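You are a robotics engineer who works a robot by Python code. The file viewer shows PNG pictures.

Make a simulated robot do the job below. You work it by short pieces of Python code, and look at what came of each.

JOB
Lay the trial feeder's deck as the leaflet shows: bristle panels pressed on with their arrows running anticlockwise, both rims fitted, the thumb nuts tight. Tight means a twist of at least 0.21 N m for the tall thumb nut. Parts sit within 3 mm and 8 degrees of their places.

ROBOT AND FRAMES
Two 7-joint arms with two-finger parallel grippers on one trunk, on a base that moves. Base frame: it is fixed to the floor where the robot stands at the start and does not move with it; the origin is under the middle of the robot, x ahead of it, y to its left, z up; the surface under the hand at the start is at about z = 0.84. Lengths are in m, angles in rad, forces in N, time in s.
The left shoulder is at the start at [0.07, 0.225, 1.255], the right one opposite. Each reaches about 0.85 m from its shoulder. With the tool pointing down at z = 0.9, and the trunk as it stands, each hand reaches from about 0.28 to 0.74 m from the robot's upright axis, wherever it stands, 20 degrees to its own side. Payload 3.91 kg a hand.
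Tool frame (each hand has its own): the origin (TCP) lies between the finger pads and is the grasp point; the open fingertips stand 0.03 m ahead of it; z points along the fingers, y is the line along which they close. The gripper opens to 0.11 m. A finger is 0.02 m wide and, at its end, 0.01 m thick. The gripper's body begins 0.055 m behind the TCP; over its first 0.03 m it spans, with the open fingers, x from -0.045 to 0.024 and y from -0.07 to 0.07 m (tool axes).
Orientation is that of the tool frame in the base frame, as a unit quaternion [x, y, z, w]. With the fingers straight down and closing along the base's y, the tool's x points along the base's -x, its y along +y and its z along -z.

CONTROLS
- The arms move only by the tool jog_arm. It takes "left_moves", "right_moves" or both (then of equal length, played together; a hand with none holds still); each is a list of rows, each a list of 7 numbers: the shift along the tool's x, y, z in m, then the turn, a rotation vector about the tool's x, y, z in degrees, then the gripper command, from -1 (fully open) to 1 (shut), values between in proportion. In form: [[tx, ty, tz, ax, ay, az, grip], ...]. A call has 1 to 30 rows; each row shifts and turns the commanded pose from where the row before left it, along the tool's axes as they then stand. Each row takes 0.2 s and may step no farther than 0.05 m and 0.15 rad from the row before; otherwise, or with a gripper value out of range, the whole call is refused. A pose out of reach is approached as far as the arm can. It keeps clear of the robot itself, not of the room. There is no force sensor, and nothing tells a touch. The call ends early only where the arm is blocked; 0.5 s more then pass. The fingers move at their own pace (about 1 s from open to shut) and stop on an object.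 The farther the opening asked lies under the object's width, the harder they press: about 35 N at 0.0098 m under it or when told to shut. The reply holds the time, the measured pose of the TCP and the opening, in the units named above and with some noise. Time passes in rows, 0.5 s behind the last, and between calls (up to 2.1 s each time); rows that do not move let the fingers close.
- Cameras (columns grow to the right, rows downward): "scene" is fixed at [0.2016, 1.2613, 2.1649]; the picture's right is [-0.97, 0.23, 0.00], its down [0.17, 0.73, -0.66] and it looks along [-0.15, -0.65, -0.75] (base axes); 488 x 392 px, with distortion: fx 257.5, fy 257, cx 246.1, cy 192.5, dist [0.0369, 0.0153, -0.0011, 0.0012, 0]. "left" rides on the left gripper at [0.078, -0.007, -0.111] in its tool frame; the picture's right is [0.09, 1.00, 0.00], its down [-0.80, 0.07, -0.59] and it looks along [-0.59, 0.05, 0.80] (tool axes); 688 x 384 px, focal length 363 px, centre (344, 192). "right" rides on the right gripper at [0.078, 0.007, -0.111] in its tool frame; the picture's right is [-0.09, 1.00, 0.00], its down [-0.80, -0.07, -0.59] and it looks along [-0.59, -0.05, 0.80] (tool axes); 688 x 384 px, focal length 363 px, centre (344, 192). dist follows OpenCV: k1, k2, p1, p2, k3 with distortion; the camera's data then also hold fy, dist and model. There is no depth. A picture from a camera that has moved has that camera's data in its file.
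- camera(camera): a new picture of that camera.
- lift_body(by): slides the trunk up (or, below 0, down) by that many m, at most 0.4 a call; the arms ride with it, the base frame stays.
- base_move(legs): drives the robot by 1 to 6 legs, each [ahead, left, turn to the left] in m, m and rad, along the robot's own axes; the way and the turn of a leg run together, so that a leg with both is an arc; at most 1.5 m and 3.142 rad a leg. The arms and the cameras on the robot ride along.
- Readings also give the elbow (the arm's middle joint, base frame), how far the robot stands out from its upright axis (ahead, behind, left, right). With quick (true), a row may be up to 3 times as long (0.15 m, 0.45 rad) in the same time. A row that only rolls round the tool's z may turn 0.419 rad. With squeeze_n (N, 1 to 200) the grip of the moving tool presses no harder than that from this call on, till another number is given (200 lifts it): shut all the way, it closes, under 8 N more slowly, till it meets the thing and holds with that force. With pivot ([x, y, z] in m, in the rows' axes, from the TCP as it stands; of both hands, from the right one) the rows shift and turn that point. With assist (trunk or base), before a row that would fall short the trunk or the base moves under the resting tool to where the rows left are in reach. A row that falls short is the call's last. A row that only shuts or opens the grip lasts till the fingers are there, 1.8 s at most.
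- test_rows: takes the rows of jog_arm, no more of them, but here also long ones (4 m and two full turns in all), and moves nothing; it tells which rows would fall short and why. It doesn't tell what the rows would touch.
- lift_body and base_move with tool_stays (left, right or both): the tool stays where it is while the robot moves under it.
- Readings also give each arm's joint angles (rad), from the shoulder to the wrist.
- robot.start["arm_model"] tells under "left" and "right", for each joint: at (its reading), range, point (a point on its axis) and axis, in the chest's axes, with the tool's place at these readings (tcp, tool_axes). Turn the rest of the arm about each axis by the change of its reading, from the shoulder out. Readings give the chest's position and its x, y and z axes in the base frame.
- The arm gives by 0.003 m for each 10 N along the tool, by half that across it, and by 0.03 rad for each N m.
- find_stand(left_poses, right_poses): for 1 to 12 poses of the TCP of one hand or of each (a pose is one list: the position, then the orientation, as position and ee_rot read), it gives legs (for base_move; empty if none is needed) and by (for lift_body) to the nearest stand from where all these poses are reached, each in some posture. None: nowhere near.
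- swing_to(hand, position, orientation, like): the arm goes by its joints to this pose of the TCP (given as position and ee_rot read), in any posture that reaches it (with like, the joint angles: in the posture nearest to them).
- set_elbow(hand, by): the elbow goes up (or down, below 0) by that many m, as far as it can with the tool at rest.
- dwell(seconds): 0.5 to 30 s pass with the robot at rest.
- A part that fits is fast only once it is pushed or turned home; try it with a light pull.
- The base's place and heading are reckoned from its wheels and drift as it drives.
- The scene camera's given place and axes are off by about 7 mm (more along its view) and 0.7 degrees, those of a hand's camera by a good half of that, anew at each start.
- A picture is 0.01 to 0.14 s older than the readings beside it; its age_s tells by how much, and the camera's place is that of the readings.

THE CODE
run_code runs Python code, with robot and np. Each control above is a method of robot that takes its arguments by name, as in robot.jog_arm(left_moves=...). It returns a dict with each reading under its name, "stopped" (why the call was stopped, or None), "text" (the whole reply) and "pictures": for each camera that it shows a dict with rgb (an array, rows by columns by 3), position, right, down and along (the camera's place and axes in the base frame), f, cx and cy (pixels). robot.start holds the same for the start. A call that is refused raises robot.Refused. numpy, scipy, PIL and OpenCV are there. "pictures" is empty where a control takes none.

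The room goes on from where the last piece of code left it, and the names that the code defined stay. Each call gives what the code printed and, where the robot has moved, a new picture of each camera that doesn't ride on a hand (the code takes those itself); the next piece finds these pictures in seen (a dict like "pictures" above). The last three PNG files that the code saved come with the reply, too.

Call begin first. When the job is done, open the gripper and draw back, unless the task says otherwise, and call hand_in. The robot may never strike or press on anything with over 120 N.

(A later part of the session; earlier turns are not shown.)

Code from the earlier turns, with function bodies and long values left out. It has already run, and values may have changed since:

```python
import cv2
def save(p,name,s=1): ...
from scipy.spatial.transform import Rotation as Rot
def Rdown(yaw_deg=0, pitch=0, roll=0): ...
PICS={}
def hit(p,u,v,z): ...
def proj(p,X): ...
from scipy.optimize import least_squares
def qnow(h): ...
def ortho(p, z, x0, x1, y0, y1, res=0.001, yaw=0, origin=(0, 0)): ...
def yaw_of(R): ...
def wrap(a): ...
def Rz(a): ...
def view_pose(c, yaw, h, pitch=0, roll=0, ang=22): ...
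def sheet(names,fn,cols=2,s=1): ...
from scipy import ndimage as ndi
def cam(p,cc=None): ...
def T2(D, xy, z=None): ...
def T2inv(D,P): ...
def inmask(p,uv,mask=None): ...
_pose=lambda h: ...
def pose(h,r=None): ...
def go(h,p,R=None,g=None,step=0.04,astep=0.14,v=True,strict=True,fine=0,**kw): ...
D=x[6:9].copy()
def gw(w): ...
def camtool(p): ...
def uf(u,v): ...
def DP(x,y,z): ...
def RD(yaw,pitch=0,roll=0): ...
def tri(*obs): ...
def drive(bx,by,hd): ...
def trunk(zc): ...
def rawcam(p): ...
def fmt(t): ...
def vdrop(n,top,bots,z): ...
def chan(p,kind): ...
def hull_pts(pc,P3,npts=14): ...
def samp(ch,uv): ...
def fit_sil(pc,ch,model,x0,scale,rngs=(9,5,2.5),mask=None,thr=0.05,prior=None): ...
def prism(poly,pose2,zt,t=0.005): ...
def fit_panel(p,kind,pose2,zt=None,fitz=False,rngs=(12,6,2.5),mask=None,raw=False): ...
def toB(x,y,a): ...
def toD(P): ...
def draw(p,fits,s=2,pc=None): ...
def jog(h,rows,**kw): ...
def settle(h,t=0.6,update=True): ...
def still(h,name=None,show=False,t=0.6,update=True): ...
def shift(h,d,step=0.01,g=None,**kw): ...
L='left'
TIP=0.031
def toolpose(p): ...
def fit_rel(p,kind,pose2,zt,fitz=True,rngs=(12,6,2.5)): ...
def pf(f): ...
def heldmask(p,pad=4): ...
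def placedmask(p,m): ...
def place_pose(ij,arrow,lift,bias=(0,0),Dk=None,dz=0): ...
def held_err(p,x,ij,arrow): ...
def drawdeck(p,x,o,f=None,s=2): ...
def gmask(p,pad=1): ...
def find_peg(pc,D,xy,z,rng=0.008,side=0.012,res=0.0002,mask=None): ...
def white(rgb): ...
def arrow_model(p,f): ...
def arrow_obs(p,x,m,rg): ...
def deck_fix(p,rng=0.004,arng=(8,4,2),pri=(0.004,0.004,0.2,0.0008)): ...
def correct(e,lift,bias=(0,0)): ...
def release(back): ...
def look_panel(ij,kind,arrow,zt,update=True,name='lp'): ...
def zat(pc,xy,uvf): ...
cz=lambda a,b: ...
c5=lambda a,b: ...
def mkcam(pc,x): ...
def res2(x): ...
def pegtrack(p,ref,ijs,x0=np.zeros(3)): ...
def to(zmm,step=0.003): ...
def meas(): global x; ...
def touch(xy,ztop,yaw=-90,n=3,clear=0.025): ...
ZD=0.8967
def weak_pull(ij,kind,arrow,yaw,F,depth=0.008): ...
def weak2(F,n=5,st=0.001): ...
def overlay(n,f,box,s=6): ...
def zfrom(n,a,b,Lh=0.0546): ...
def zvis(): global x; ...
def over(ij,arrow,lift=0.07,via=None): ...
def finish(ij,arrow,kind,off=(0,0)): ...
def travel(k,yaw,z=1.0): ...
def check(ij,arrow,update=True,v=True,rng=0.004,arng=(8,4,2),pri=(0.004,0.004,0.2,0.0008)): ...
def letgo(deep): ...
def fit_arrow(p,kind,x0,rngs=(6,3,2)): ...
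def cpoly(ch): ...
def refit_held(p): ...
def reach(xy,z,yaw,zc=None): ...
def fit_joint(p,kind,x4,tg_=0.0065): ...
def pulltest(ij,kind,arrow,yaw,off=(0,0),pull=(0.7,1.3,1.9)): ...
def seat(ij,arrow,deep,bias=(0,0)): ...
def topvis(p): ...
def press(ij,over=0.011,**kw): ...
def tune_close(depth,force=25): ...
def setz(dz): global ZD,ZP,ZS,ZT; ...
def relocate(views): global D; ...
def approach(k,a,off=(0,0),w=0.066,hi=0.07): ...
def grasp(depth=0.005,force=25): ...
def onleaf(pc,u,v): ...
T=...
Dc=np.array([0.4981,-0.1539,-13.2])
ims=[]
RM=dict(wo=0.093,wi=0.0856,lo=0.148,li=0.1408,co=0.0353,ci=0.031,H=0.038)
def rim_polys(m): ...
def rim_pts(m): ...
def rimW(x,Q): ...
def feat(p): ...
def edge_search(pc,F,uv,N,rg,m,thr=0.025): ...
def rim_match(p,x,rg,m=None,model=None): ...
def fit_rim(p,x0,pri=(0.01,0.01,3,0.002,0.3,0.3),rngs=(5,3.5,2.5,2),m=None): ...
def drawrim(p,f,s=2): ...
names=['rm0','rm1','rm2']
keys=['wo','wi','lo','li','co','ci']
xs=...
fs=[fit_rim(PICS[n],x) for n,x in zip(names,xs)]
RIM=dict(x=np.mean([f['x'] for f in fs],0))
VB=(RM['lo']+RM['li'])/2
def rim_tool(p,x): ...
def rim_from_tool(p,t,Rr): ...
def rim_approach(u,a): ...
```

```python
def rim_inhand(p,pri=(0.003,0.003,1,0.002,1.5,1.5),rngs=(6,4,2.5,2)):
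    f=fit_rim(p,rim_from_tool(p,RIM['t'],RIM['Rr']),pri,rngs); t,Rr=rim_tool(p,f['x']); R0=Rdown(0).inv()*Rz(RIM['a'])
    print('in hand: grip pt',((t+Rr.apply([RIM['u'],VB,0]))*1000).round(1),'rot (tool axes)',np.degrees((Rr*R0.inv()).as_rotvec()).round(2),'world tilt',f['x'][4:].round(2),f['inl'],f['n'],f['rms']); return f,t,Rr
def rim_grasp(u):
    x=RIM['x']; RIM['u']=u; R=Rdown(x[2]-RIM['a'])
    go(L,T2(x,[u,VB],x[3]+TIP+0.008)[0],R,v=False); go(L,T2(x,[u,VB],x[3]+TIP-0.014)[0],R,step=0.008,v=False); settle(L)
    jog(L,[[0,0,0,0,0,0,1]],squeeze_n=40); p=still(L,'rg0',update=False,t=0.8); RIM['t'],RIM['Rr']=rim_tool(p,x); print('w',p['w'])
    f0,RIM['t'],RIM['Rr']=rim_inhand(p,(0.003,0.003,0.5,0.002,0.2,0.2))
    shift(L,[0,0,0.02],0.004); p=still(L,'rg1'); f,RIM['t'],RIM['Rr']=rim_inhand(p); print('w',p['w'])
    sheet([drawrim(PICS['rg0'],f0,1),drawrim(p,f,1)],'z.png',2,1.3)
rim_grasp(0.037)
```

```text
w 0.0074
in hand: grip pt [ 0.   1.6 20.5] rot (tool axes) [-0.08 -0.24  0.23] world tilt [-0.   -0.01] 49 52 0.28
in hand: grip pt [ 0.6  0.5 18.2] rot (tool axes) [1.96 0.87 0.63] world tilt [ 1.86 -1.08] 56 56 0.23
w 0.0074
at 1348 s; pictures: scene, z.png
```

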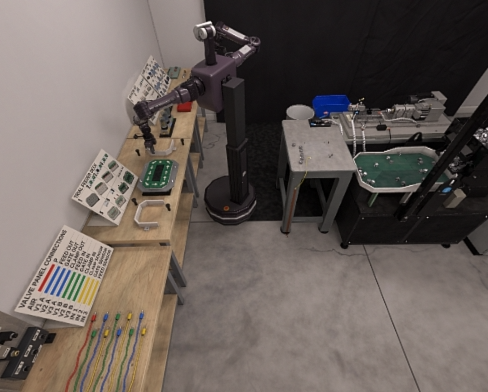

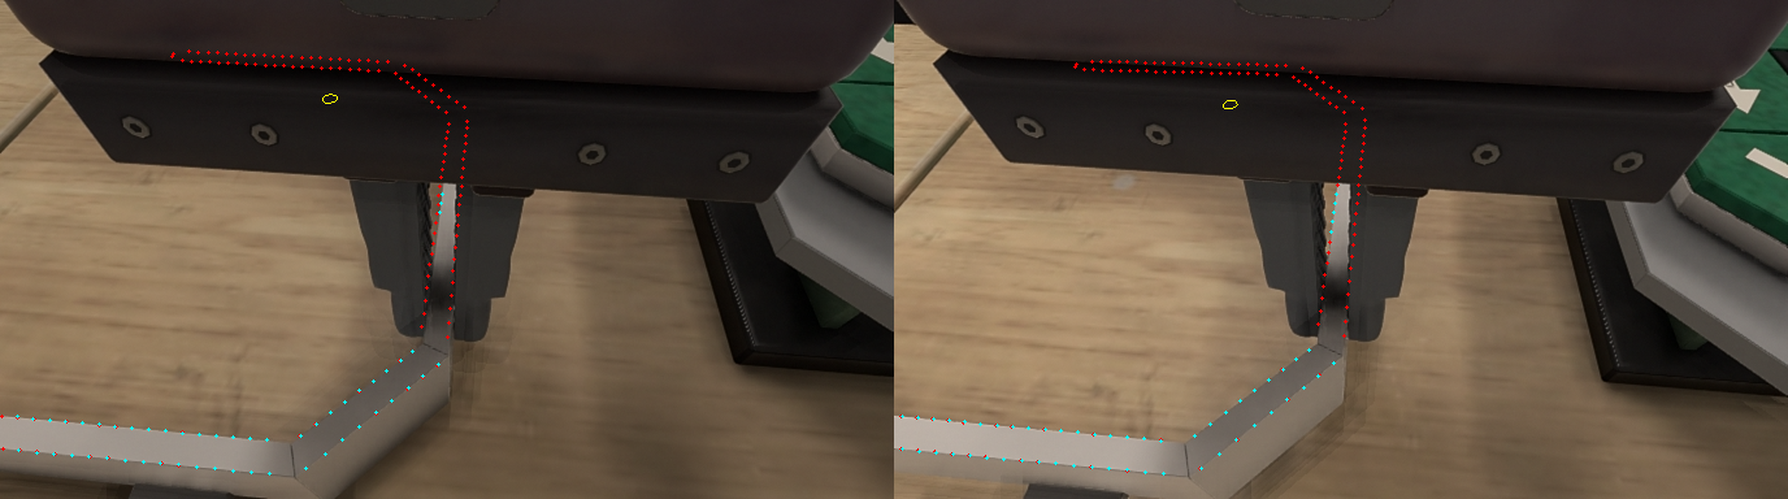

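```python
def rim_mask(p):
    m=gmask(p,1); ct=camtool(p)
    # the bar between the fingers, nearer to the camera than the fingers, is visible
    P=np.array([[x,y,0.017] for x in (0.0115,0.03) for y in (-0.007,0.007)]); cv2.fillConvexPoly(m,cv2.convexHull(np.round(proj(ct,P)).astype(np.int32)),255); return m
def rim_hand(p,v0,sig=(0.003,0.00015,0.0015,1.5,0.3,0.15),rngs=(6,4,2.5,2),show=False):
    ct=camtool(p); Q,Tn=rim_pts(RM); R0=Rdown(0).inv()*Rz(RIM['a']); G=np.array([RIM['u'],VB,0]); F=feat(p); m=rim_mask(p)
    o,i=rim_polys(RM); ex=[];et=[]
    for a,b in zip(o,o[1:]):
        for t in np.linspace(0.1,0.9,9): ex.append(np.r_[a+(b-a)*t,-RM['H']]); et.append(np.r_[(b-a)/np.linalg.norm(b-a),0])
    Rr=lambda v:Rot.from_rotvec(np.radians(v[3:]))*R0
    W=lambda v,Q:v[:3]+Rr(v).apply(Q-G)
    pri=np.r_[v0[0],0,v0[2],0,0,0]; v=np.array(v0,float)
    for rg in rngs:
        uv=proj(ct,W(v,Q)); t=proj(ct,W(v,Q+Tn*0.001))-uv; N=np.c_[t[:,1],-t[:,0]]/np.linalg.norm(t,axis=1)[:,None]
        tg,ok=edge_search(ct,F,uv,N,rg,m); ok&=(W(v,Q)-ct['position'])@ct['along']>0.03
        s=least_squares(lambda v:np.r_[((proj(ct,W(v,Q[ok]))-tg[ok])*N[ok]).sum(1),(v-pri)/sig*0.7],v,loss='soft_l1',f_scale=max(0.5,rg/4),x_scale=[.001,.001,.001,1,1,1]); v=s.x
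    e=s.fun[:-6]; print('hand fit',(v*[1000,1000,1000,1,1,1]).round(2),int((np.abs(e)<0.8).sum()),len(e),round(float(e.std()),2),'sd',(np.sqrt(np.diag(np.linalg.inv(s.jac.T@s.jac)))*0.7*[1000,1000,1000,1,1,1]).round(2))
    return v,W(v,np.zeros((1,3)))[0],Rr(v),tg[ok]
for n in ['rg0','rg1']:
    v,t,Rr,tg=rim_hand(PICS[n],np.r_[0,0,0.0179,0,0,0])
RIM.update(t=t,Rr=Rr,v=v)
p=PICS['rg1']; save(drawrim(p,dict(x=rim_from_tool(p,t,Rr),tgt=tg),3)[500:,:1300],'z.png')
a=np.stack([PICS['rg0']['rgb'].mean(2),PICS['rg1']['rgb'].mean(2),PICS['rg1']['rgb'].mean(2)],-1).astype(np.uint8)[::-1,::-1][170:,:430]; save(np.ascontiguousarray(a),'sheet.png',3)
```

```text
hand fit [ 0.57  0.28 17.26  1.35  0.08  0.42] 57 58 0.36 sd [0.19 0.16 0.61 0.69 0.32 0.18]
hand fit [ 0.59  0.16 16.94  1.45  0.09  0.41] 58 59 0.43 sd [0.19 0.16 0.61 0.74 0.32 0.19]
at 1348 s; pictures: z.png, sheet.png
```

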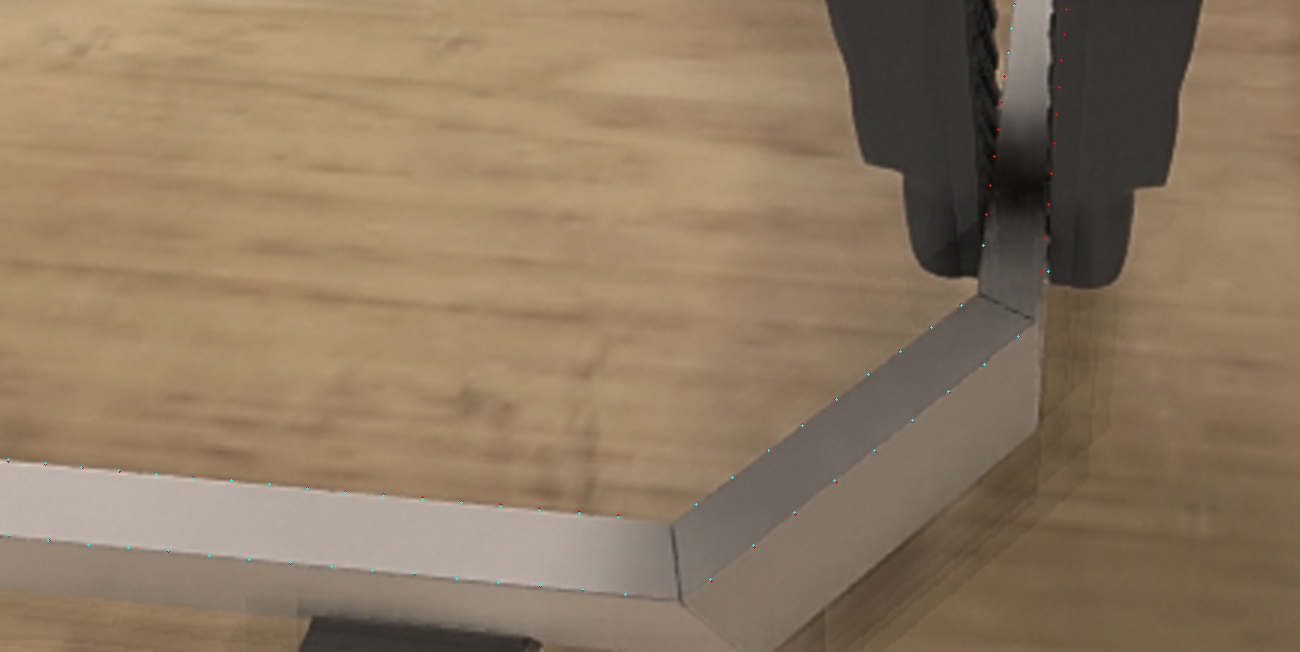

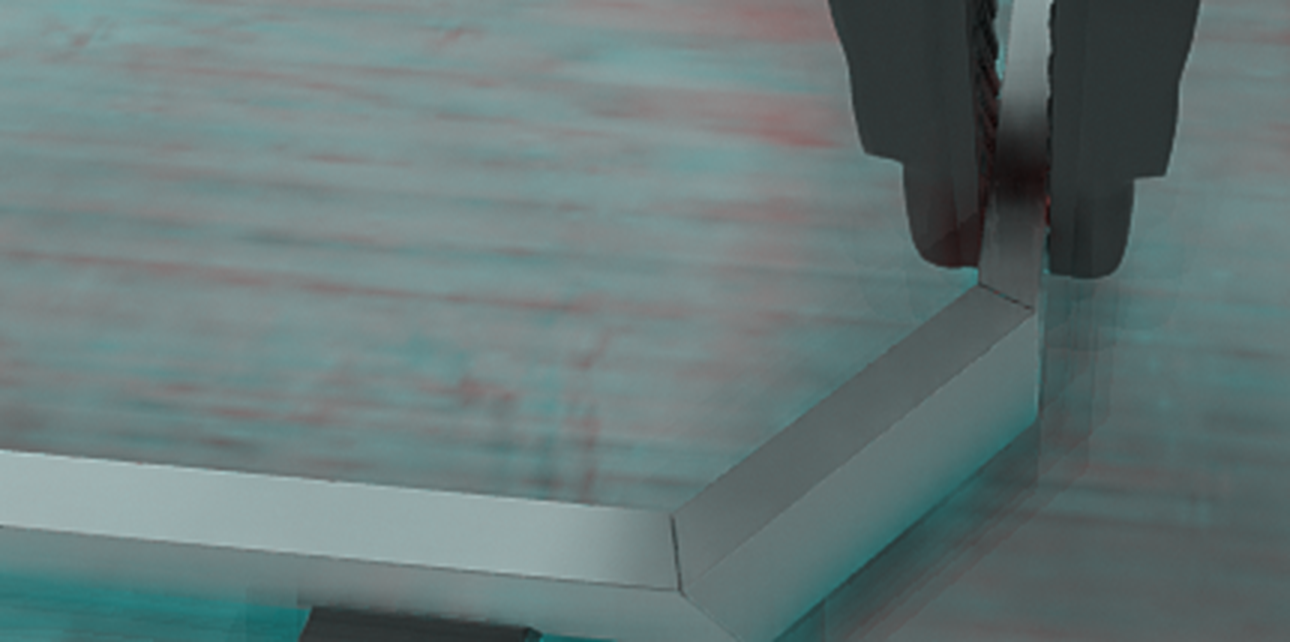

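```python
def rim_hand2(p,v0):
    return rim_hand(p,v0,sig=(0.003,0.0002,0.0015,0.2,0.2,0.3))
v,t,Rr,tg=rim_hand2(PICS['rg1'],np.r_[0.0006,0,0.0175,0,0,0]); RIM.update(t=t,Rr=Rr,v=v)
RH=0.0385
def rim_pose(side,lift,bias=(0,0),Dk=None,dz=0):
    # side=+1: left half (yaw 0); side=-1: right half (yaw 180)
    Dk=D if Dk is None else Dk; Rw=Rz(Dk[2]+(0 if side>0 else 180)); R=Rw*RIM['Rr'].inv(); R=Rdown(yaw_of(R))
    return T2(Dk,np.array([0,side*0.0005])+bias,ZD+dz+RH+lift)[0]-R.apply(RIM['t']),R
p0,R0=pose(L); go(L,np.r_[p0[:2],1.02],R0,step=0.02,v=False)
go(L,DP(0.0,-0.20,1.03),R0,step=0.025)
pp,R=rim_pose(-1,0.075); print(pp,T2inv(D,pp),yaw_of(R)-D[2],qnow(L))
go(L,DP(-0.02,-0.17,1.03),RD(-90),astep=0.1); go(L,pp,R,astep=0.1); p=still(L,'rv0',True)
v,_,_,_=rim_hand2(p,RIM['v'])
```

```text
hand fit [ 0.58  0.18 17.1   0.28  0.04  0.2 ] 53 56 0.53 sd [0.2  0.17 0.61 0.5  0.21 0.16]
left [ 0.4578 -0.3522  1.03  ] dev [-0.9 -0.3  0.8] rdev [-0.13  0.06  0.03] w 0.0074 q [ 1.59  1.69 -1.95  2.2  -1.26 -0.22 -0.56]
[ 0.4355 -0.2908  1.0264] [[-0.0364 -0.1458]] 0.20434865193257323 [ 1.588  1.686 -1.953  2.196 -1.264 -0.222 -0.557]
left [ 0.4456 -0.3183  1.03  ] dev [-1.4  0.7  0.8] rdev [ 0.25  0.05 -0.02] w 0.0074 q [ 1.52  1.82 -1.89  2.25 -1.27 -0.23  0.93]
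left [ 0.4355 -0.2908  1.0264] dev [-0.4 -0.1 -0.2] rdev [ 0.04  0.34 -0.04] w 0.0074 q [ 1.53  1.94 -1.94  2.27 -1.25 -0.24  2.4 ]
hand fit [ 1.26  0.14 15.63  0.01  0.01  0.26] 53 53 0.21 sd [0.2  0.14 0.58 0.19 0.2  0.11]
at 1360 s; pictures: scene, rv0.png
```

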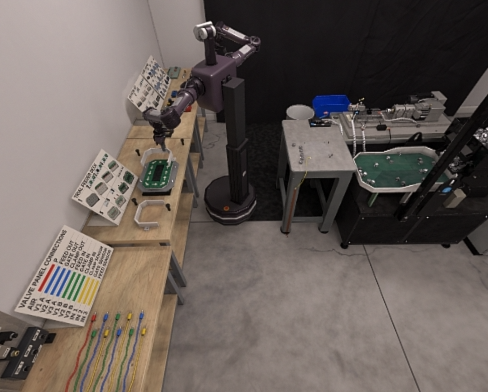

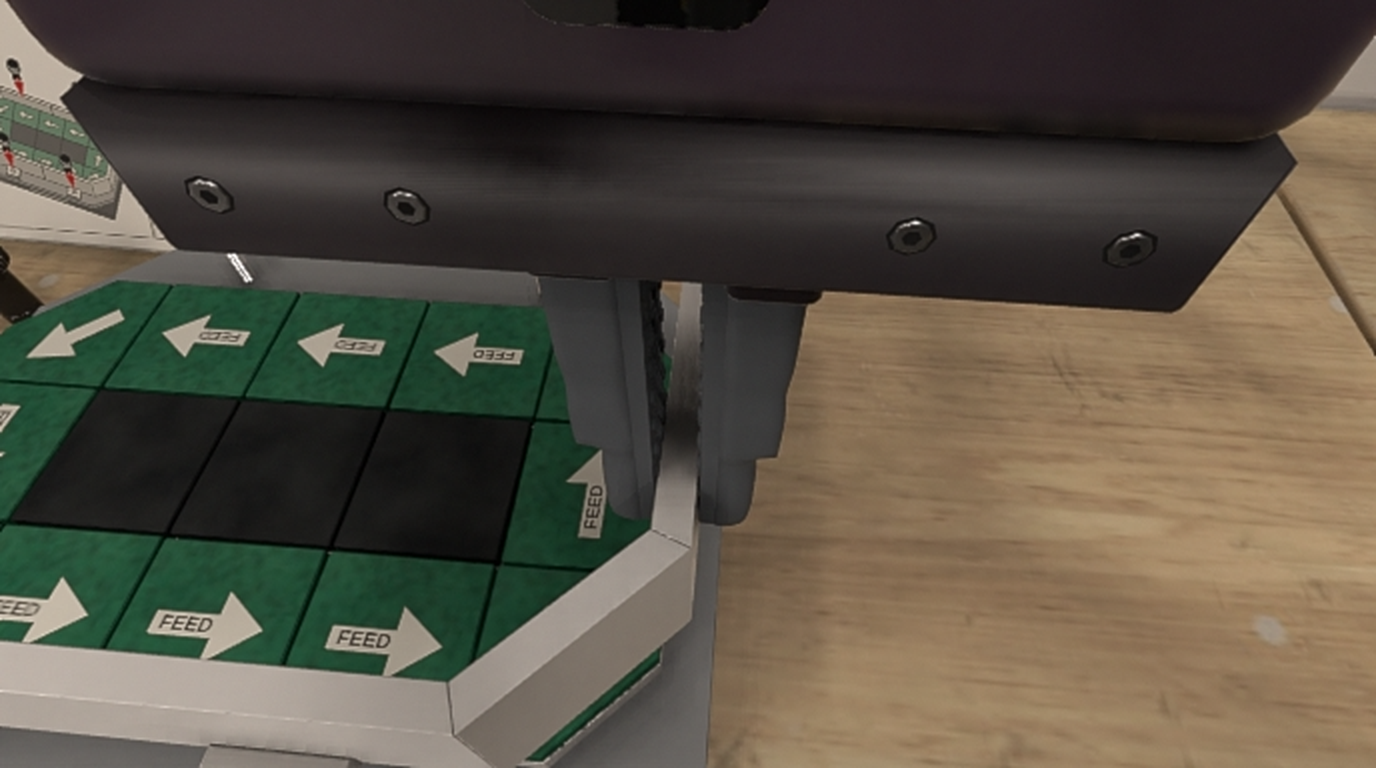

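```python
def set_v(v):
    R0=Rdown(0).inv()*Rz(RIM['a']); RIM['Rr']=Rot.from_rotvec(np.radians(v[3:]))*R0; RIM['t']=v[:3]-RIM['Rr'].apply([RIM['u'],VB,0]); RIM['v']=np.array(v)
set_v(np.r_[0.0009,0.00015,0.0164,0,0,0.25]); RIM['held']=True; FIXED=[]
def rim_occl(p,x,m):
    pc=cam(p); o,i=rim_polys(RM)
    quads=[np.array([o[k],o[k+1],i[k+1],i[k]]) for k in range(5)]
    for q in quads:
        W=rimW(x,np.r_[np.c_[q,np.zeros(4)],np.c_[q,np.full(4,-RH)]])
        if ((W-pc['position'])@pc['along']>0.02).all(): cv2.fillConvexPoly(m,cv2.convexHull(np.round(np.clip(proj(pc,W),-3000,3000)).astype(np.int32)),0)
    return m
_heldmask=heldmask
def heldmask(p,pad=4):
    m=_heldmask(p)
    if RIM.get('held'): m=rim_occl(p,rim_from_tool(p,RIM['t'],RIM['Rr']),m)
    for side in FIXED: m=rim_occl(p,np.r_[toB(0,side*0.0005,0 if side>0 else 180),ZD+RH,0,0],m)
    return cv2.erode(m,np.ones((5,5),np.uint8))
def rim_check(side,update=True):
    p=still(L,'rchk',update=update); x,o=deck_fix(p,pri=(0.004,0.004,0.4,0.0015)); xr=rim_from_tool(p,RIM['t'],RIM['Rr'])
    H=rimW(xr,np.array([[0.1063,0.0696,-RH],[-0.1063,0.0696,-RH]])); c=(T2inv(x[:3],H).mean(0)-[0,side*0.070])*1000
    e=np.r_[c,(H[:,2].mean()-ZD-x[3])*1000,wrap(xr[2]-x[2]-(0 if side>0 else 180))]
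    print('err',e.round(2),'tilt',xr[4:].round(2),'deck off',((x-np.r_[D,0])*[1000,1000,1,1000]).round(1),'give %.1f'%((_pose(L)[0][2]-pose(L)[0][2])*1000),[(a[0],a[2],a[3]) for a in o]); RIM['last']=(p,x,o,xr); return e
def rim_correct(e,lift,bias=(0,0),step=0.004):
    p0,R0=pose(L); piv=p0+R0.apply(RIM['t']+RIM['Rr'].apply([0,0.0696,0])); Rq=Rz(-e[3] if abs(e[3])>0.1 else 0)
    d=T2((0,0,D[2]),[(bias[0]-e[0])/1000,(bias[1]-e[1])/1000],(lift-e[2])/1000)[0]
    go(L,piv+Rq.apply(p0-piv)+d,Rq*R0,step=step,v=False)
pp,R=rim_pose(-1,0.030); go(L,pp,R,step=0.012,v=False)
e=rim_check(-1)
for it in range(3):
    rim_correct(e,21.5); e=rim_check(-1)
    if np.abs(e[:2]).max()<0.6 and abs(e[3])<0.2: break
p=RIM['last'][0]; v,_,_,tg=rim_hand2(p,RIM['v']); save(drawrim(p,dict(x=RIM['last'][3],tgt=tg)),'z.png')
```

```text
err [-1.3   0.13 30.69  0.36] tilt [-0.35  0.12] deck off [ 1.1 -0.1 -0.1 -0.5] give 0.3 [((1, 0), 16, 0.32), ((1, 1), 26, 0.46), ((1, -1), 12, 0.41), ((1, 2), 13, 0.5), ((0, -2), 13, 0.39), ((-1, 0), 32, 0.32), ((-1, -1), 32, 0.32), ((-1, -2), 26, 0.14)]
err [-0.02 -0.35 21.74 -0.17] tilt [0.02 0.4 ] deck off [ 2.5 -0.2 -0.1 -1.7] give 1.0 [((1, 1), 27, 0.42), ((1, 2), 5, 0.37), ((0, -2), 14, 0.35), ((-1, 0), 32, 0.24), ((-1, -1), 32, 0.24), ((-1, -2), 29, 0.15)]
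hand fit [ 1.09  0.19 15.81 -0.05  0.    0.18] 53 55 0.3 sd [0.21 0.15 0.58 0.21 0.2  0.11]
at 1363 s; pictures: scene, z.png
```

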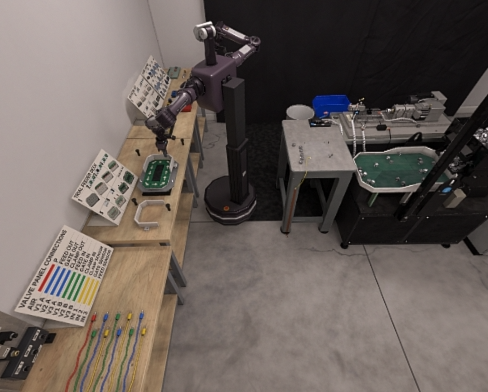

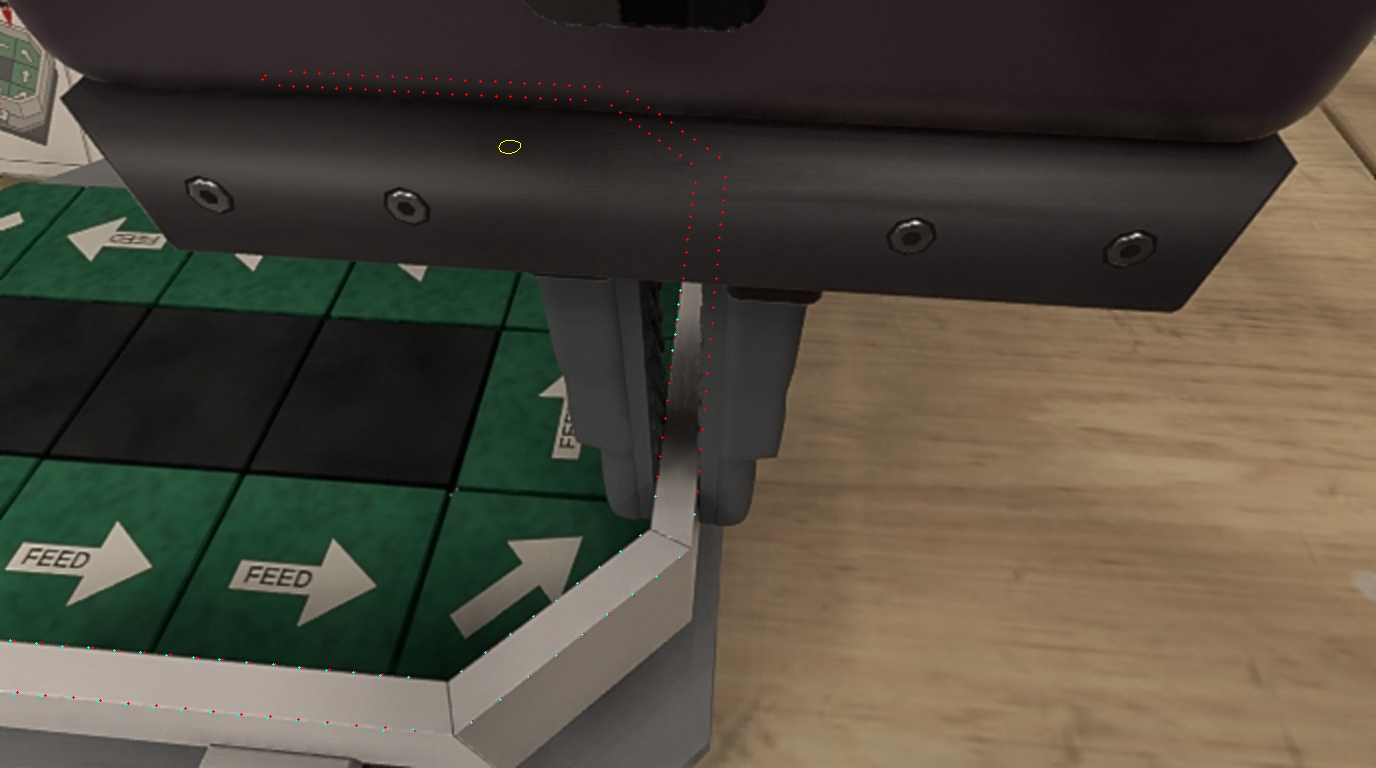

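```python
def rim_down(side,e,bias=(0,0),steps=(17,13,8,3,-1.5)):
    rim_correct(e,steps[0],bias,0.002); last=steps[0]
    for lf in steps:
        if lf!=last: shift(L,[0,0,(lf-last)/1000],0.002); last=lf
        e=rim_check(side,False); v,_,_,_=rim_hand(RIM['last'][0],RIM['v'],sig=(0.003,0.0002,0.0015,1.5,0.5,0.3))
        if lf>2 and e[2]-lf>3: print('stalled'); return False
    return True
ok=rim_down(-1,e); save(np.ascontiguousarray(RIM['last'][0]['rgb'][::-1,::-1]),'z.png',2)
```

```text
err [ 0.16  0.05 16.49 -0.19] tilt [0.08 0.43] deck off [ 1.  -0.7 -0.  -0.1] give -0.3 [((1, 1), 27, 0.41), ((0, -2), 14, 0.26), ((-1, 0), 30, 0.28), ((-1, -1), 32, 0.22), ((-1, -2), 31, 0.15)]
hand fit [ 1.12  0.2  15.8  -0.5   0.07  0.1 ] 54 55 0.27 sd [0.2  0.14 0.61 0.6  0.46 0.15]
err [ 0.42  0.48 13.12 -0.18] tilt [0.  0.5] deck off [ 1.8 -1.6 -0.2 -0. ] give -0.8 [((1, 1), 26, 0.48), ((0, -2), 14, 0.36), ((-1, 0), 27, 0.28), ((-1, -1), 32, 0.3), ((-1, -2), 33, 0.17)]
hand fit [ 1.1   0.16 15.73 -0.37  0.03  0.09] 54 55 0.27 sd [0.2  0.15 0.61 0.59 0.45 0.15]
err [ 0.01  0.5   7.74 -0.14] tilt [0.09 0.43] deck off [ 0.2  0.7 -0.1 -0.3] give -0.4 [((1, 1), 26, 0.42), ((0, -2), 14, 0.29), ((-1, 0), 25, 0.23), ((-1, -1), 32, 0.28), ((-1, -2), 33, 0.18)]
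hand fit [ 1.11  0.2  15.8  -0.48 -0.01  0.08] 54 55 0.27 sd [0.2  0.15 0.62 0.61 0.45 0.15]
err [ 0.62  0.79  2.2  -0.04] tilt [0.02 0.38] deck off [ 1.1 -0.4 -0.1  0.6] give -1.5 [((1, 1), 26, 0.49), ((0, -2), 14, 0.36), ((-1, 0), 21, 0.26), ((-1, -1), 32, 0.28), ((-1, -2), 33, 0.15)]
hand fit [ 1.15  0.19 15.69 -0.47 -0.04  0.08] 54 54 0.2 sd [0.2  0.15 0.61 0.61 0.45 0.15]
err [ 0.79  0.59  0.91 -0.08] tilt [-0.14 -0.04] deck off [ 0.9 -0.1  0.  -0.3] give 2.3 [((1, 1), 26, 0.46), ((0, -2), 14, 0.33), ((-1, 0), 21, 0.28), ((-1, -1), 32, 0.32), ((-1, -2), 33, 0.16)]
hand fit [ 1.1   0.18 15.79 -0.56  0.02  0.05] 54 55 0.28 sd [0.2  0.15 0.61 0.61 0.45 0.15]
at 1371 s; pictures: scene, z.png
```

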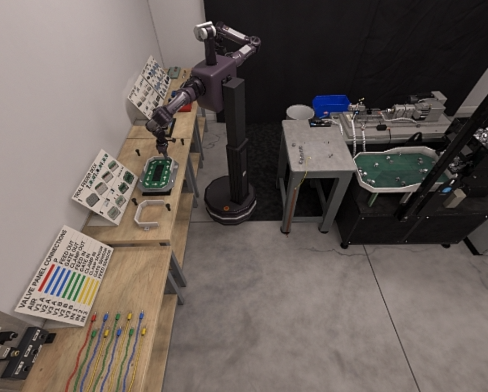

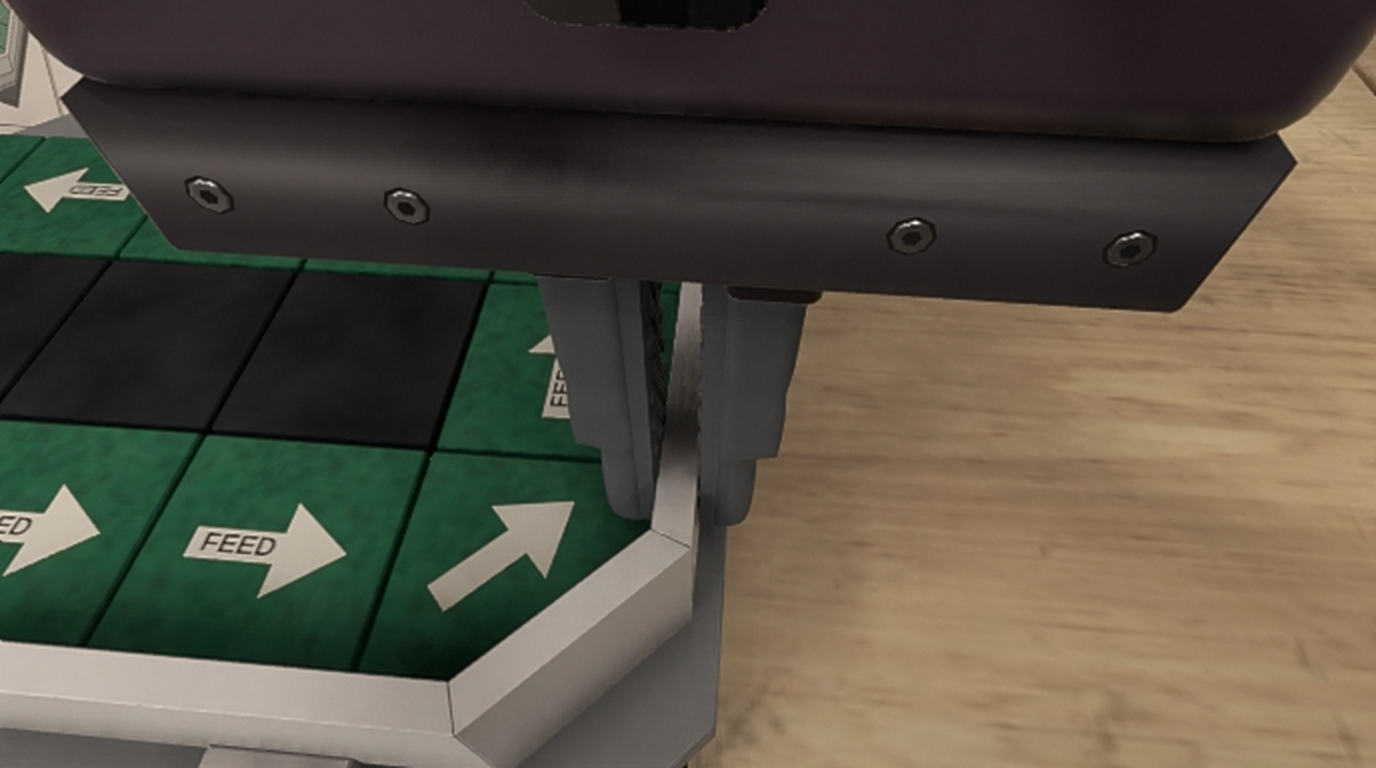

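```python
def rim_release(side):
    shift(L,[0,0,-0.004],0.002); e=rim_check(side,False); shift(L,[0,0,0.005],0.003)
    jog(L,[[0,0,0,0,0,0,gw(0.02)]]); settle(L,0.6,False); shift(L,[0,0,0.04],0.008); RIM['held']=False; FIXED.append(side)
rim_release(-1)
def rim_view(side,yaw,c,hh,name):
    p,R=view_pose(DP(*c,0.92),D[2]+yaw,hh,0,0,24); go(L,p,R,g=-1,v=False); p=still(L,name); x,o=deck_fix(p,pri=(0.004,0.004,0.4,0.0015)); out=[]
    for sd in side:
        f=fit_rim(p,np.r_[T2(x[:3],[0,sd*0.0005])[0],x[2]+(0 if sd>0 else 180),ZD+RH+x[3],0,0],(0.003,0.003,1,0.003,1,1),(4,2.5,2)); xr=f['x']
        print('side',sd,'origin',(T2inv(x[:3],xr[:2])[0]*1000).round(2),'top over deck %.1f'%((xr[3]-ZD-x[3])*1000),'yaw %.2f'%wrap(xr[2]-x[2]-(0 if sd>0 else 180)),'tilt',xr[4:].round(2),f['inl'],f['n'],f['rms'])
    save(np.ascontiguousarray(p['rgb'][::-1,::-1]),name+'.png',2)
rim_view([-1],-90,(0,-0.075),0.27,'rw0'); rim_view([-1],-10,(-0.02,-0.07),0.32,'rw1')
```

```text
err [ 0.83  0.56  0.95 -0.1 ] tilt [-0.19 -0.02] deck off [ 0.9 -0.1  0.  -0.2] give 6.3 [((1, 1), 27, 0.48), ((0, -2), 14, 0.34), ((-1, 0), 21, 0.27), ((-1, -1), 32, 0.3), ((-1, -2), 33, 0.16)]
side -1 origin [0.63 0.32] top over deck 40.2 yaw -0.03 tilt [0.14 0.05] 162 163 0.15
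side -1 origin [0.43 0.28] top over deck 40.8 yaw -0.01 tilt [-0.   -0.17] 172 172 0.27
at 1385 s; pictures: scene, rw0.png, rw1.png
```

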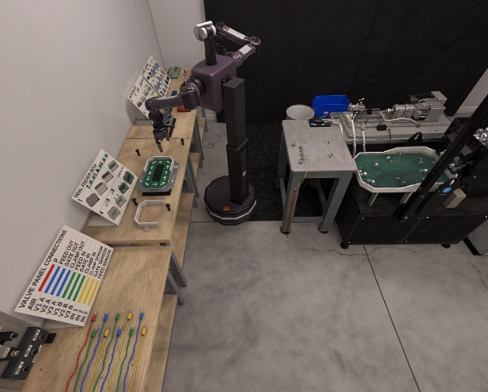

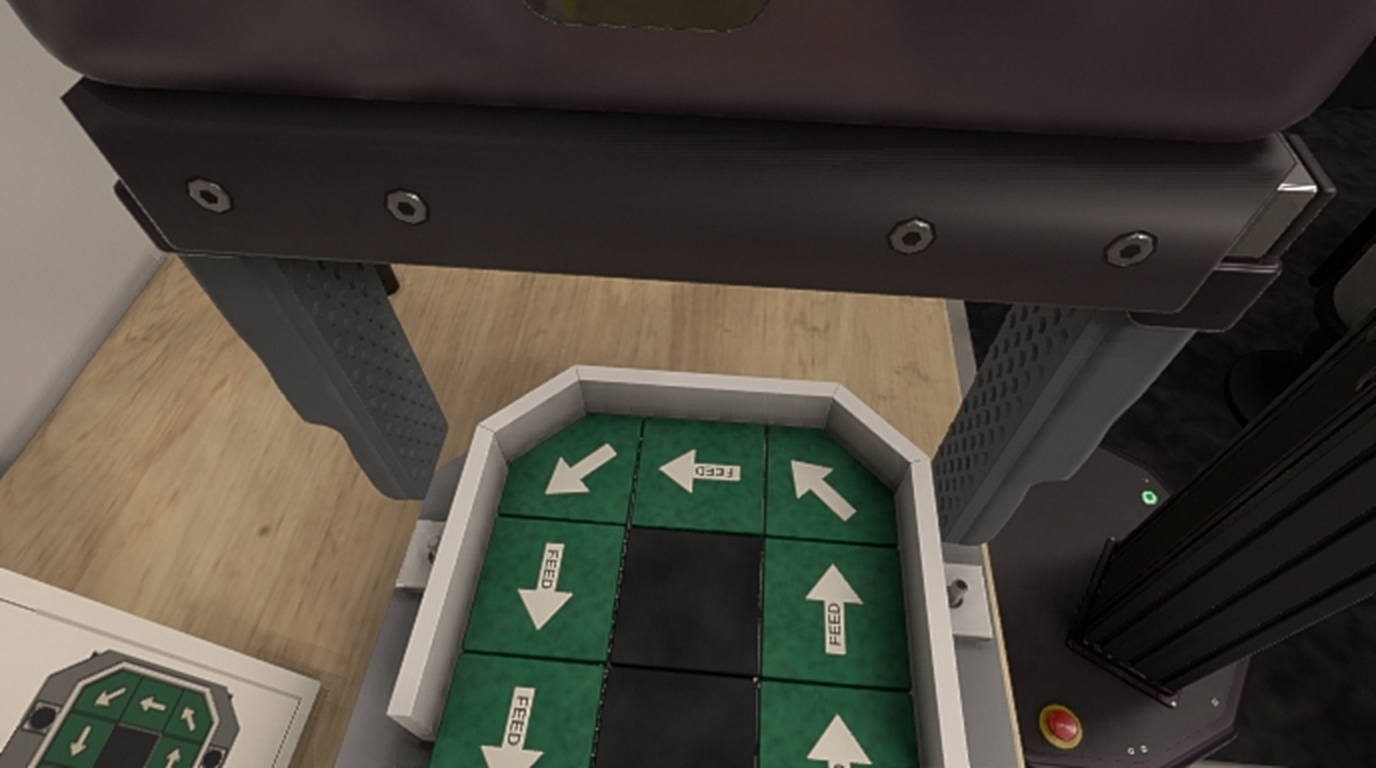

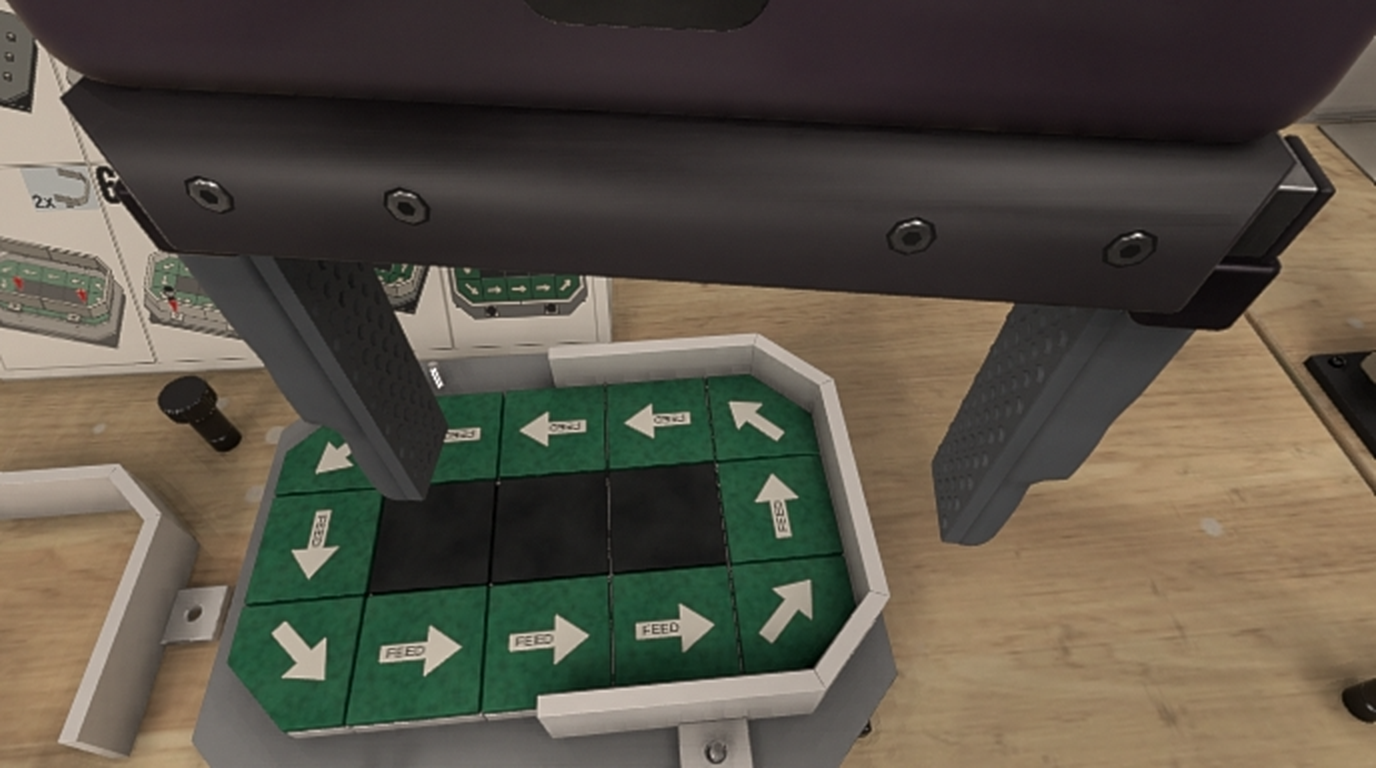

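```python
RH=0.0395
go(L,DP(-0.03,-0.1,1.10),RD(-90),v=False)
drive(-0.458,-0.10,-25)
relocate([((0.0,0.04),-60,0.24),((0,0.04),-180,0.24)])
p,R=view_pose(DP(0.0,0.31,0.865),D[2]-90,0.30,0,0,24); go(L,p,R); p=still(L,'rl0',True)
pc=cam(p)
```

```text
base [ -0.4544  -0.1035 -24.7247] [0.453, 0.265, 0.556, 0.587]
[[-0.91, -2.71, -0.03, 0.42], [-0.08, -2.96, 0.01, -0.64]] [9, 12]
[[-0.41, 0.14, -0.02, 0.45], [0.41, -0.13, 0.02, -0.64]] [9, 12]
ZP 0.9032
D [  0.5055  -0.1609 -13.9609] base [ -0.4546  -0.1007 -24.7137]
left [0.5937 0.1938 1.054 ] dev [ 0.   0.1 -0.4] rdev [0.09 0.07 0.15] w 0.1098 q [ 0.98  1.99 -1.49  1.72 -1.07  0.16  0.21]
at 1405 s; pictures: scene, z.png, rl0.png
```

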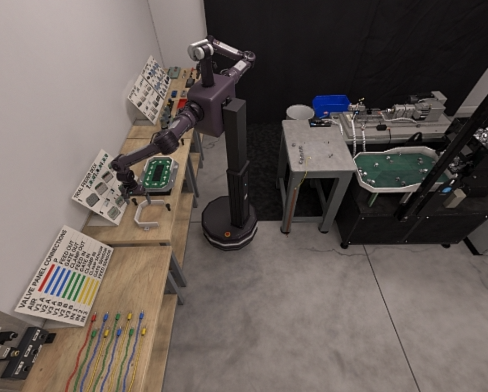

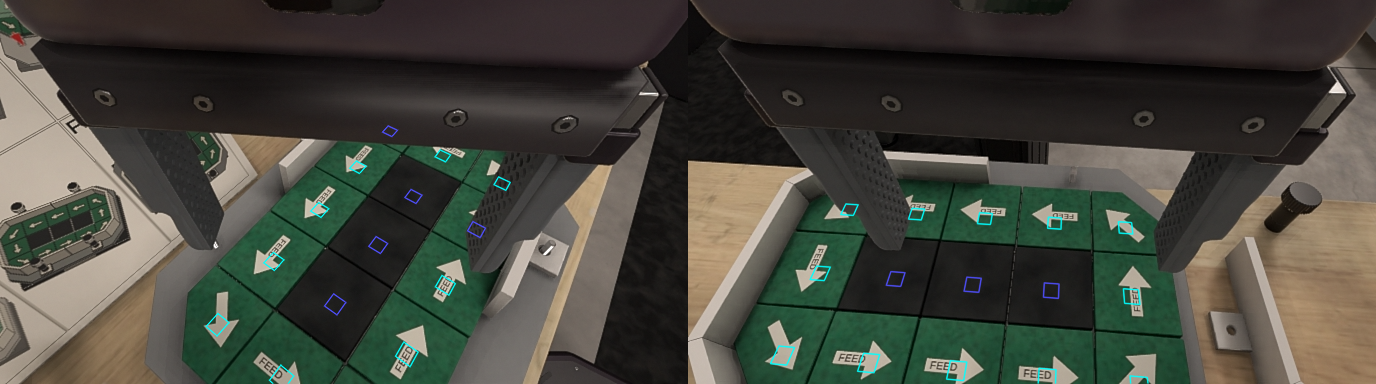

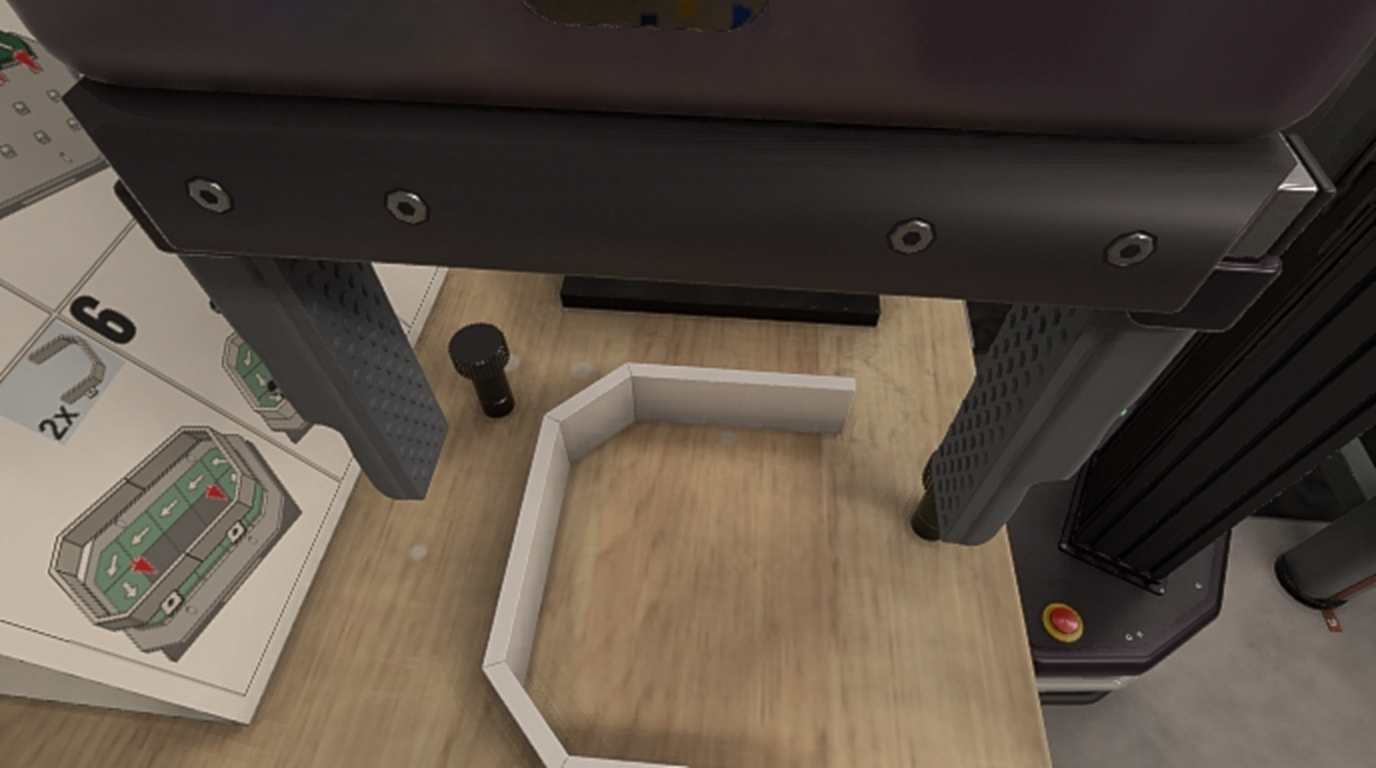

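```python
A=T2inv(D,hit(pc,*uf(545/2,415/2),0.877))[0]; Bq=T2inv(D,hit(pc,*uf(483/2,666/2),0.877))[0]; mid=(A+Bq)/2; print(A,Bq)
yaw0=np.degrees(np.arctan2(*(A-Bq)[::-1])); org=mid-T2((0,0,yaw0),[0,RM['lo']])[0]; print(yaw0,org)
f=fit_rim(p,np.r_[toB(*org,yaw0),0.877,0,0],(0.005,0.005,1.5,0.002,0.1,0.1)); print(toD(f['x']),f['x'][3:],f['inl'],f['n'],f['rms'])
RIM=dict(x=f['x']); RIM['x'][4:]=0
rim_approach(-0.037,0)
```

```text
[0.0783 0.2526] [0.0783 0.3696]
-89.99087117196515 [-0.0709  0.3111]
[ -0.071    0.312  -89.8486] [ 0.8785  0.0114 -0.0027] 131 131 0.15
[ -0.0716   0.3131 -89.8445] [0.8784 0.0031 0.0075] 65 65 0.4 grip pt in tool [ 1.7 -0.3 89.8]
[ -0.0719   0.314  -89.9209] [0.8778 0.0002 0.0025] 55 62 0.51 grip pt in tool [-1.4 -1.  42.6]
at 1408 s; pictures: scene, z.png
```

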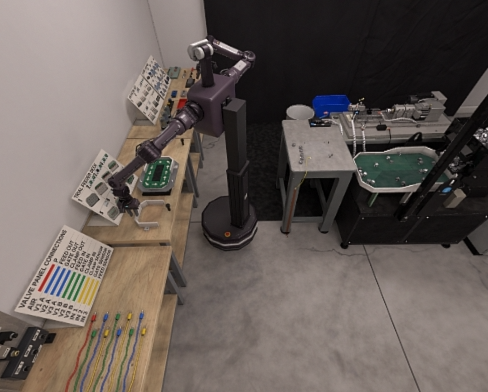

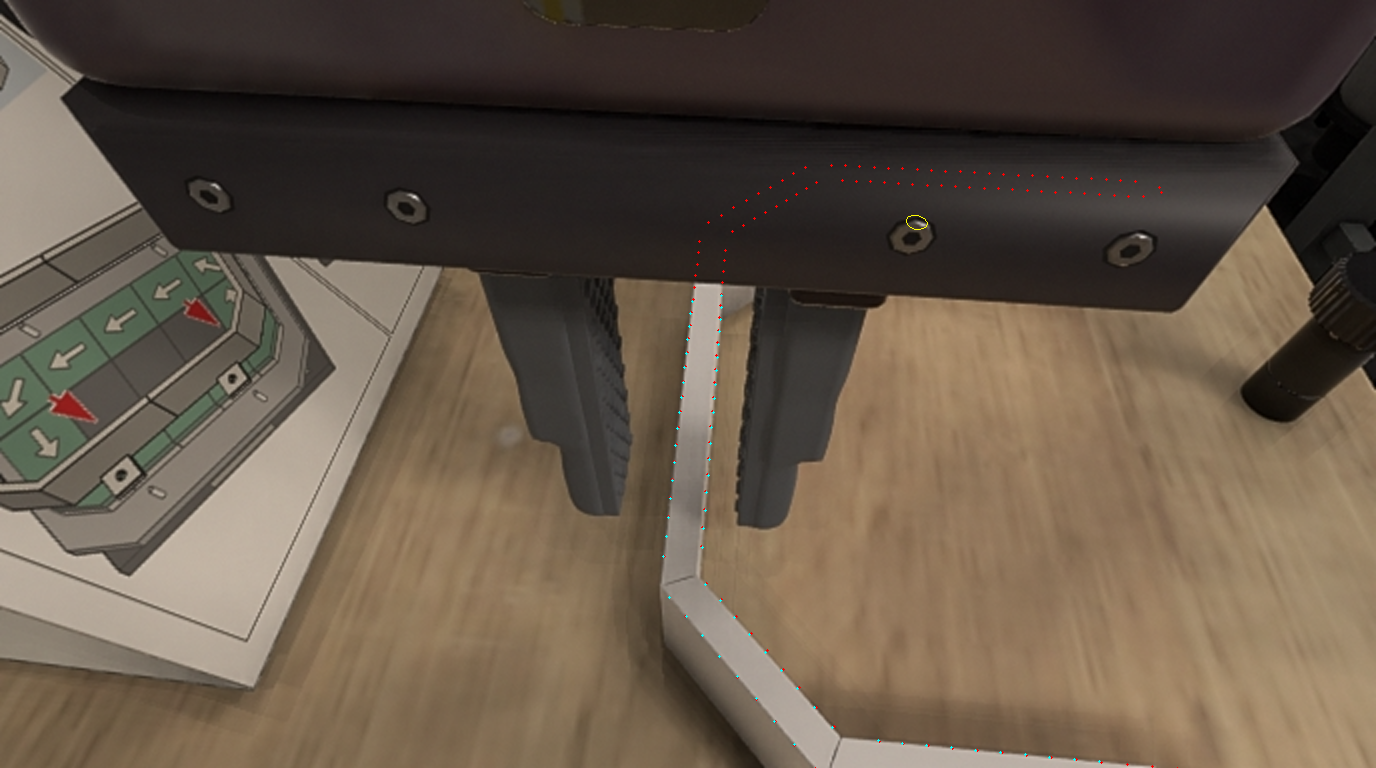

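```python
import inspect
print(RIM); print(RM); print(VB)
print(pose(L), qnow(L))
```

```text
{'x': array([   0.5115,    0.1611, -103.8819,    0.8778,    0.0002,    0.0025]), 'u': -0.037, 'a': 0}
{'wo': np.float64(0.09355980762923255), 'wi': np.float64(0.08556301082973426), 'lo': np.float64(0.14917431685770463), 'li': np.float64(0.141109788084792), 'co': np.float64(0.034895964425783375), 'ci': np.float64(0.030401402326515385), 'H': 0.038}
0.1451420524712483
(array([0.6618, 0.1615, 0.9213]), Rotation.from_matrix(array([[ 0.2387,  0.9711, -0.0007],
                            [ 0.9711, -0.2386,  0.0009],
                            [ 0.0007, -0.0009, -1.    ]]))) [ 0.841  1.532 -1.583  1.258 -0.846  0.183  0.232]
at 1408 s; pictures: none, as the robot has not moved
```

```python
rim_grasp(-0.037)
v,t,Rr,tg=rim_hand2(PICS['rg1'],np.r_[0,0,0.017,0,0,0]); print(v,tg)
v,t,Rr,tg=rim_hand2(PICS['rg0'],np.r_[0,0,0.017,0,0,0]); print(v,tg)
```

```text
w 0.0073
in hand: grip pt [-2.4 -0.  17.6] rot (tool axes) [-0.23  0.03  0.31] world tilt [ 0.03 -0.01] 38 42 0.42
in hand: grip pt [-2.5 -0.3 18.7] rot (tool axes) [-1.72  0.13 -0.12] world tilt [1.77 0.35] 43 44 0.3
w 0.0073
hand fit [-2.36 -0.08 17.44 -0.1   0.01  0.37] 38 43 0.46 sd [0.21 0.1  0.64 0.26 0.2  0.14]
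[-0.0024 -0.0001  0.0174 -0.1029  0.0109  0.3662] [[346.9748 234.6788]
 [348.185  227.1681]
 [348.9327 219.3314]
 [349.9637 211.2496]
 [351.0318 202.8761]
 [359.9928 134.6077]
 [356.9774 112.543 ]
 [347.2301 102.5609]
 [337.6999  91.6884]
 [327.8025  80.3972]
 [317.3284  68.8273]
 [306.6302  56.6224]
 [295.4947  43.9187]
 [283.8944  30.6847]
 [271.7997  16.8867]
 [243.9711   6.3497]
 [228.6689   5.1237]
 [213.35     3.3938]
 [335.9779 119.6721]
 [327.7656 110.8095]
 [319.288  101.6606]
 [310.3485  92.3811]
 [301.4835  82.4463]
 [292.1279  72.3499]
 [282.4491  61.9046]
 [272.4301  51.0923]
 [261.8692  40.063 ]
 [235.5677  32.0686]
 [221.2992  30.9947]
 [207.0206  29.4177]
 [192.6624  28.0844]
 [178.2241  26.9947]
 [163.7748  25.4019]
 [149.2448  24.0526]
 [134.6569  22.6979]
 [120.0107  21.3379]
 [105.3058  19.9724]
 [ 90.542   18.6014]
 [ 75.7188  17.2249]
 [ 60.859   15.5939]
 [ 45.9161  14.2063]
 [ 30.8896  13.062 ]
 [ 15.8716  11.1652]]
hand fit [-2.26 -0.05 17.21 -0.12  0.    0.31] 39 43 0.44 sd [0.22 0.1  0.62 0.28 0.2  0.14]
[-0.0023 -0.      0.0172 -0.1179  0.0033  0.3138] [[347.312  234.6667]
 [348.2711 227.1243]
 [349.2635 219.3192]
 [350.2912 211.2375]
 [351.1079 202.8324]
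 [360.0407 134.5643]
 [357.0168 112.5027]
 [347.0787 102.6909]
 [337.7331  91.6592]
 [327.8325  80.3738]
 [317.5431  68.6453]
 [306.6537  56.612 ]
 [295.7027  43.7503]
 [283.9111  30.6886]
 [271.813   16.8984]
 [244.0093   6.1282]
 [228.6857   5.1593]
 [213.3691   3.4376]
 [335.8393 119.8114]
 [327.8078 110.7835]
 [319.1443 101.8095]
 [310.3857  92.3653]
 [301.3348  82.6059]
 [292.1599  72.3451]
 [282.4784  61.9058]
 [272.4568  51.0997]
 [261.8934  40.077 ]
 [235.5936  32.0971]
 [221.3504  30.7818]
 [207.0511  29.4612]
 [192.6954  28.1354]
 [178.283   26.8044]
 [163.8134  25.4682]
 [149.2863  24.1266]
 [134.6785  23.0286]
 [120.0816  21.1784]
 [105.3571  20.0697]
 [ 90.5968  18.7066]
 [ 75.8004  17.089 ]
 [ 60.8984  15.9639]
 [ 45.9594  14.5843]
 [ 30.9832  12.9501]
 [ 15.9464  11.3104]]
at 1415 s; pictures: scene, z.png
```

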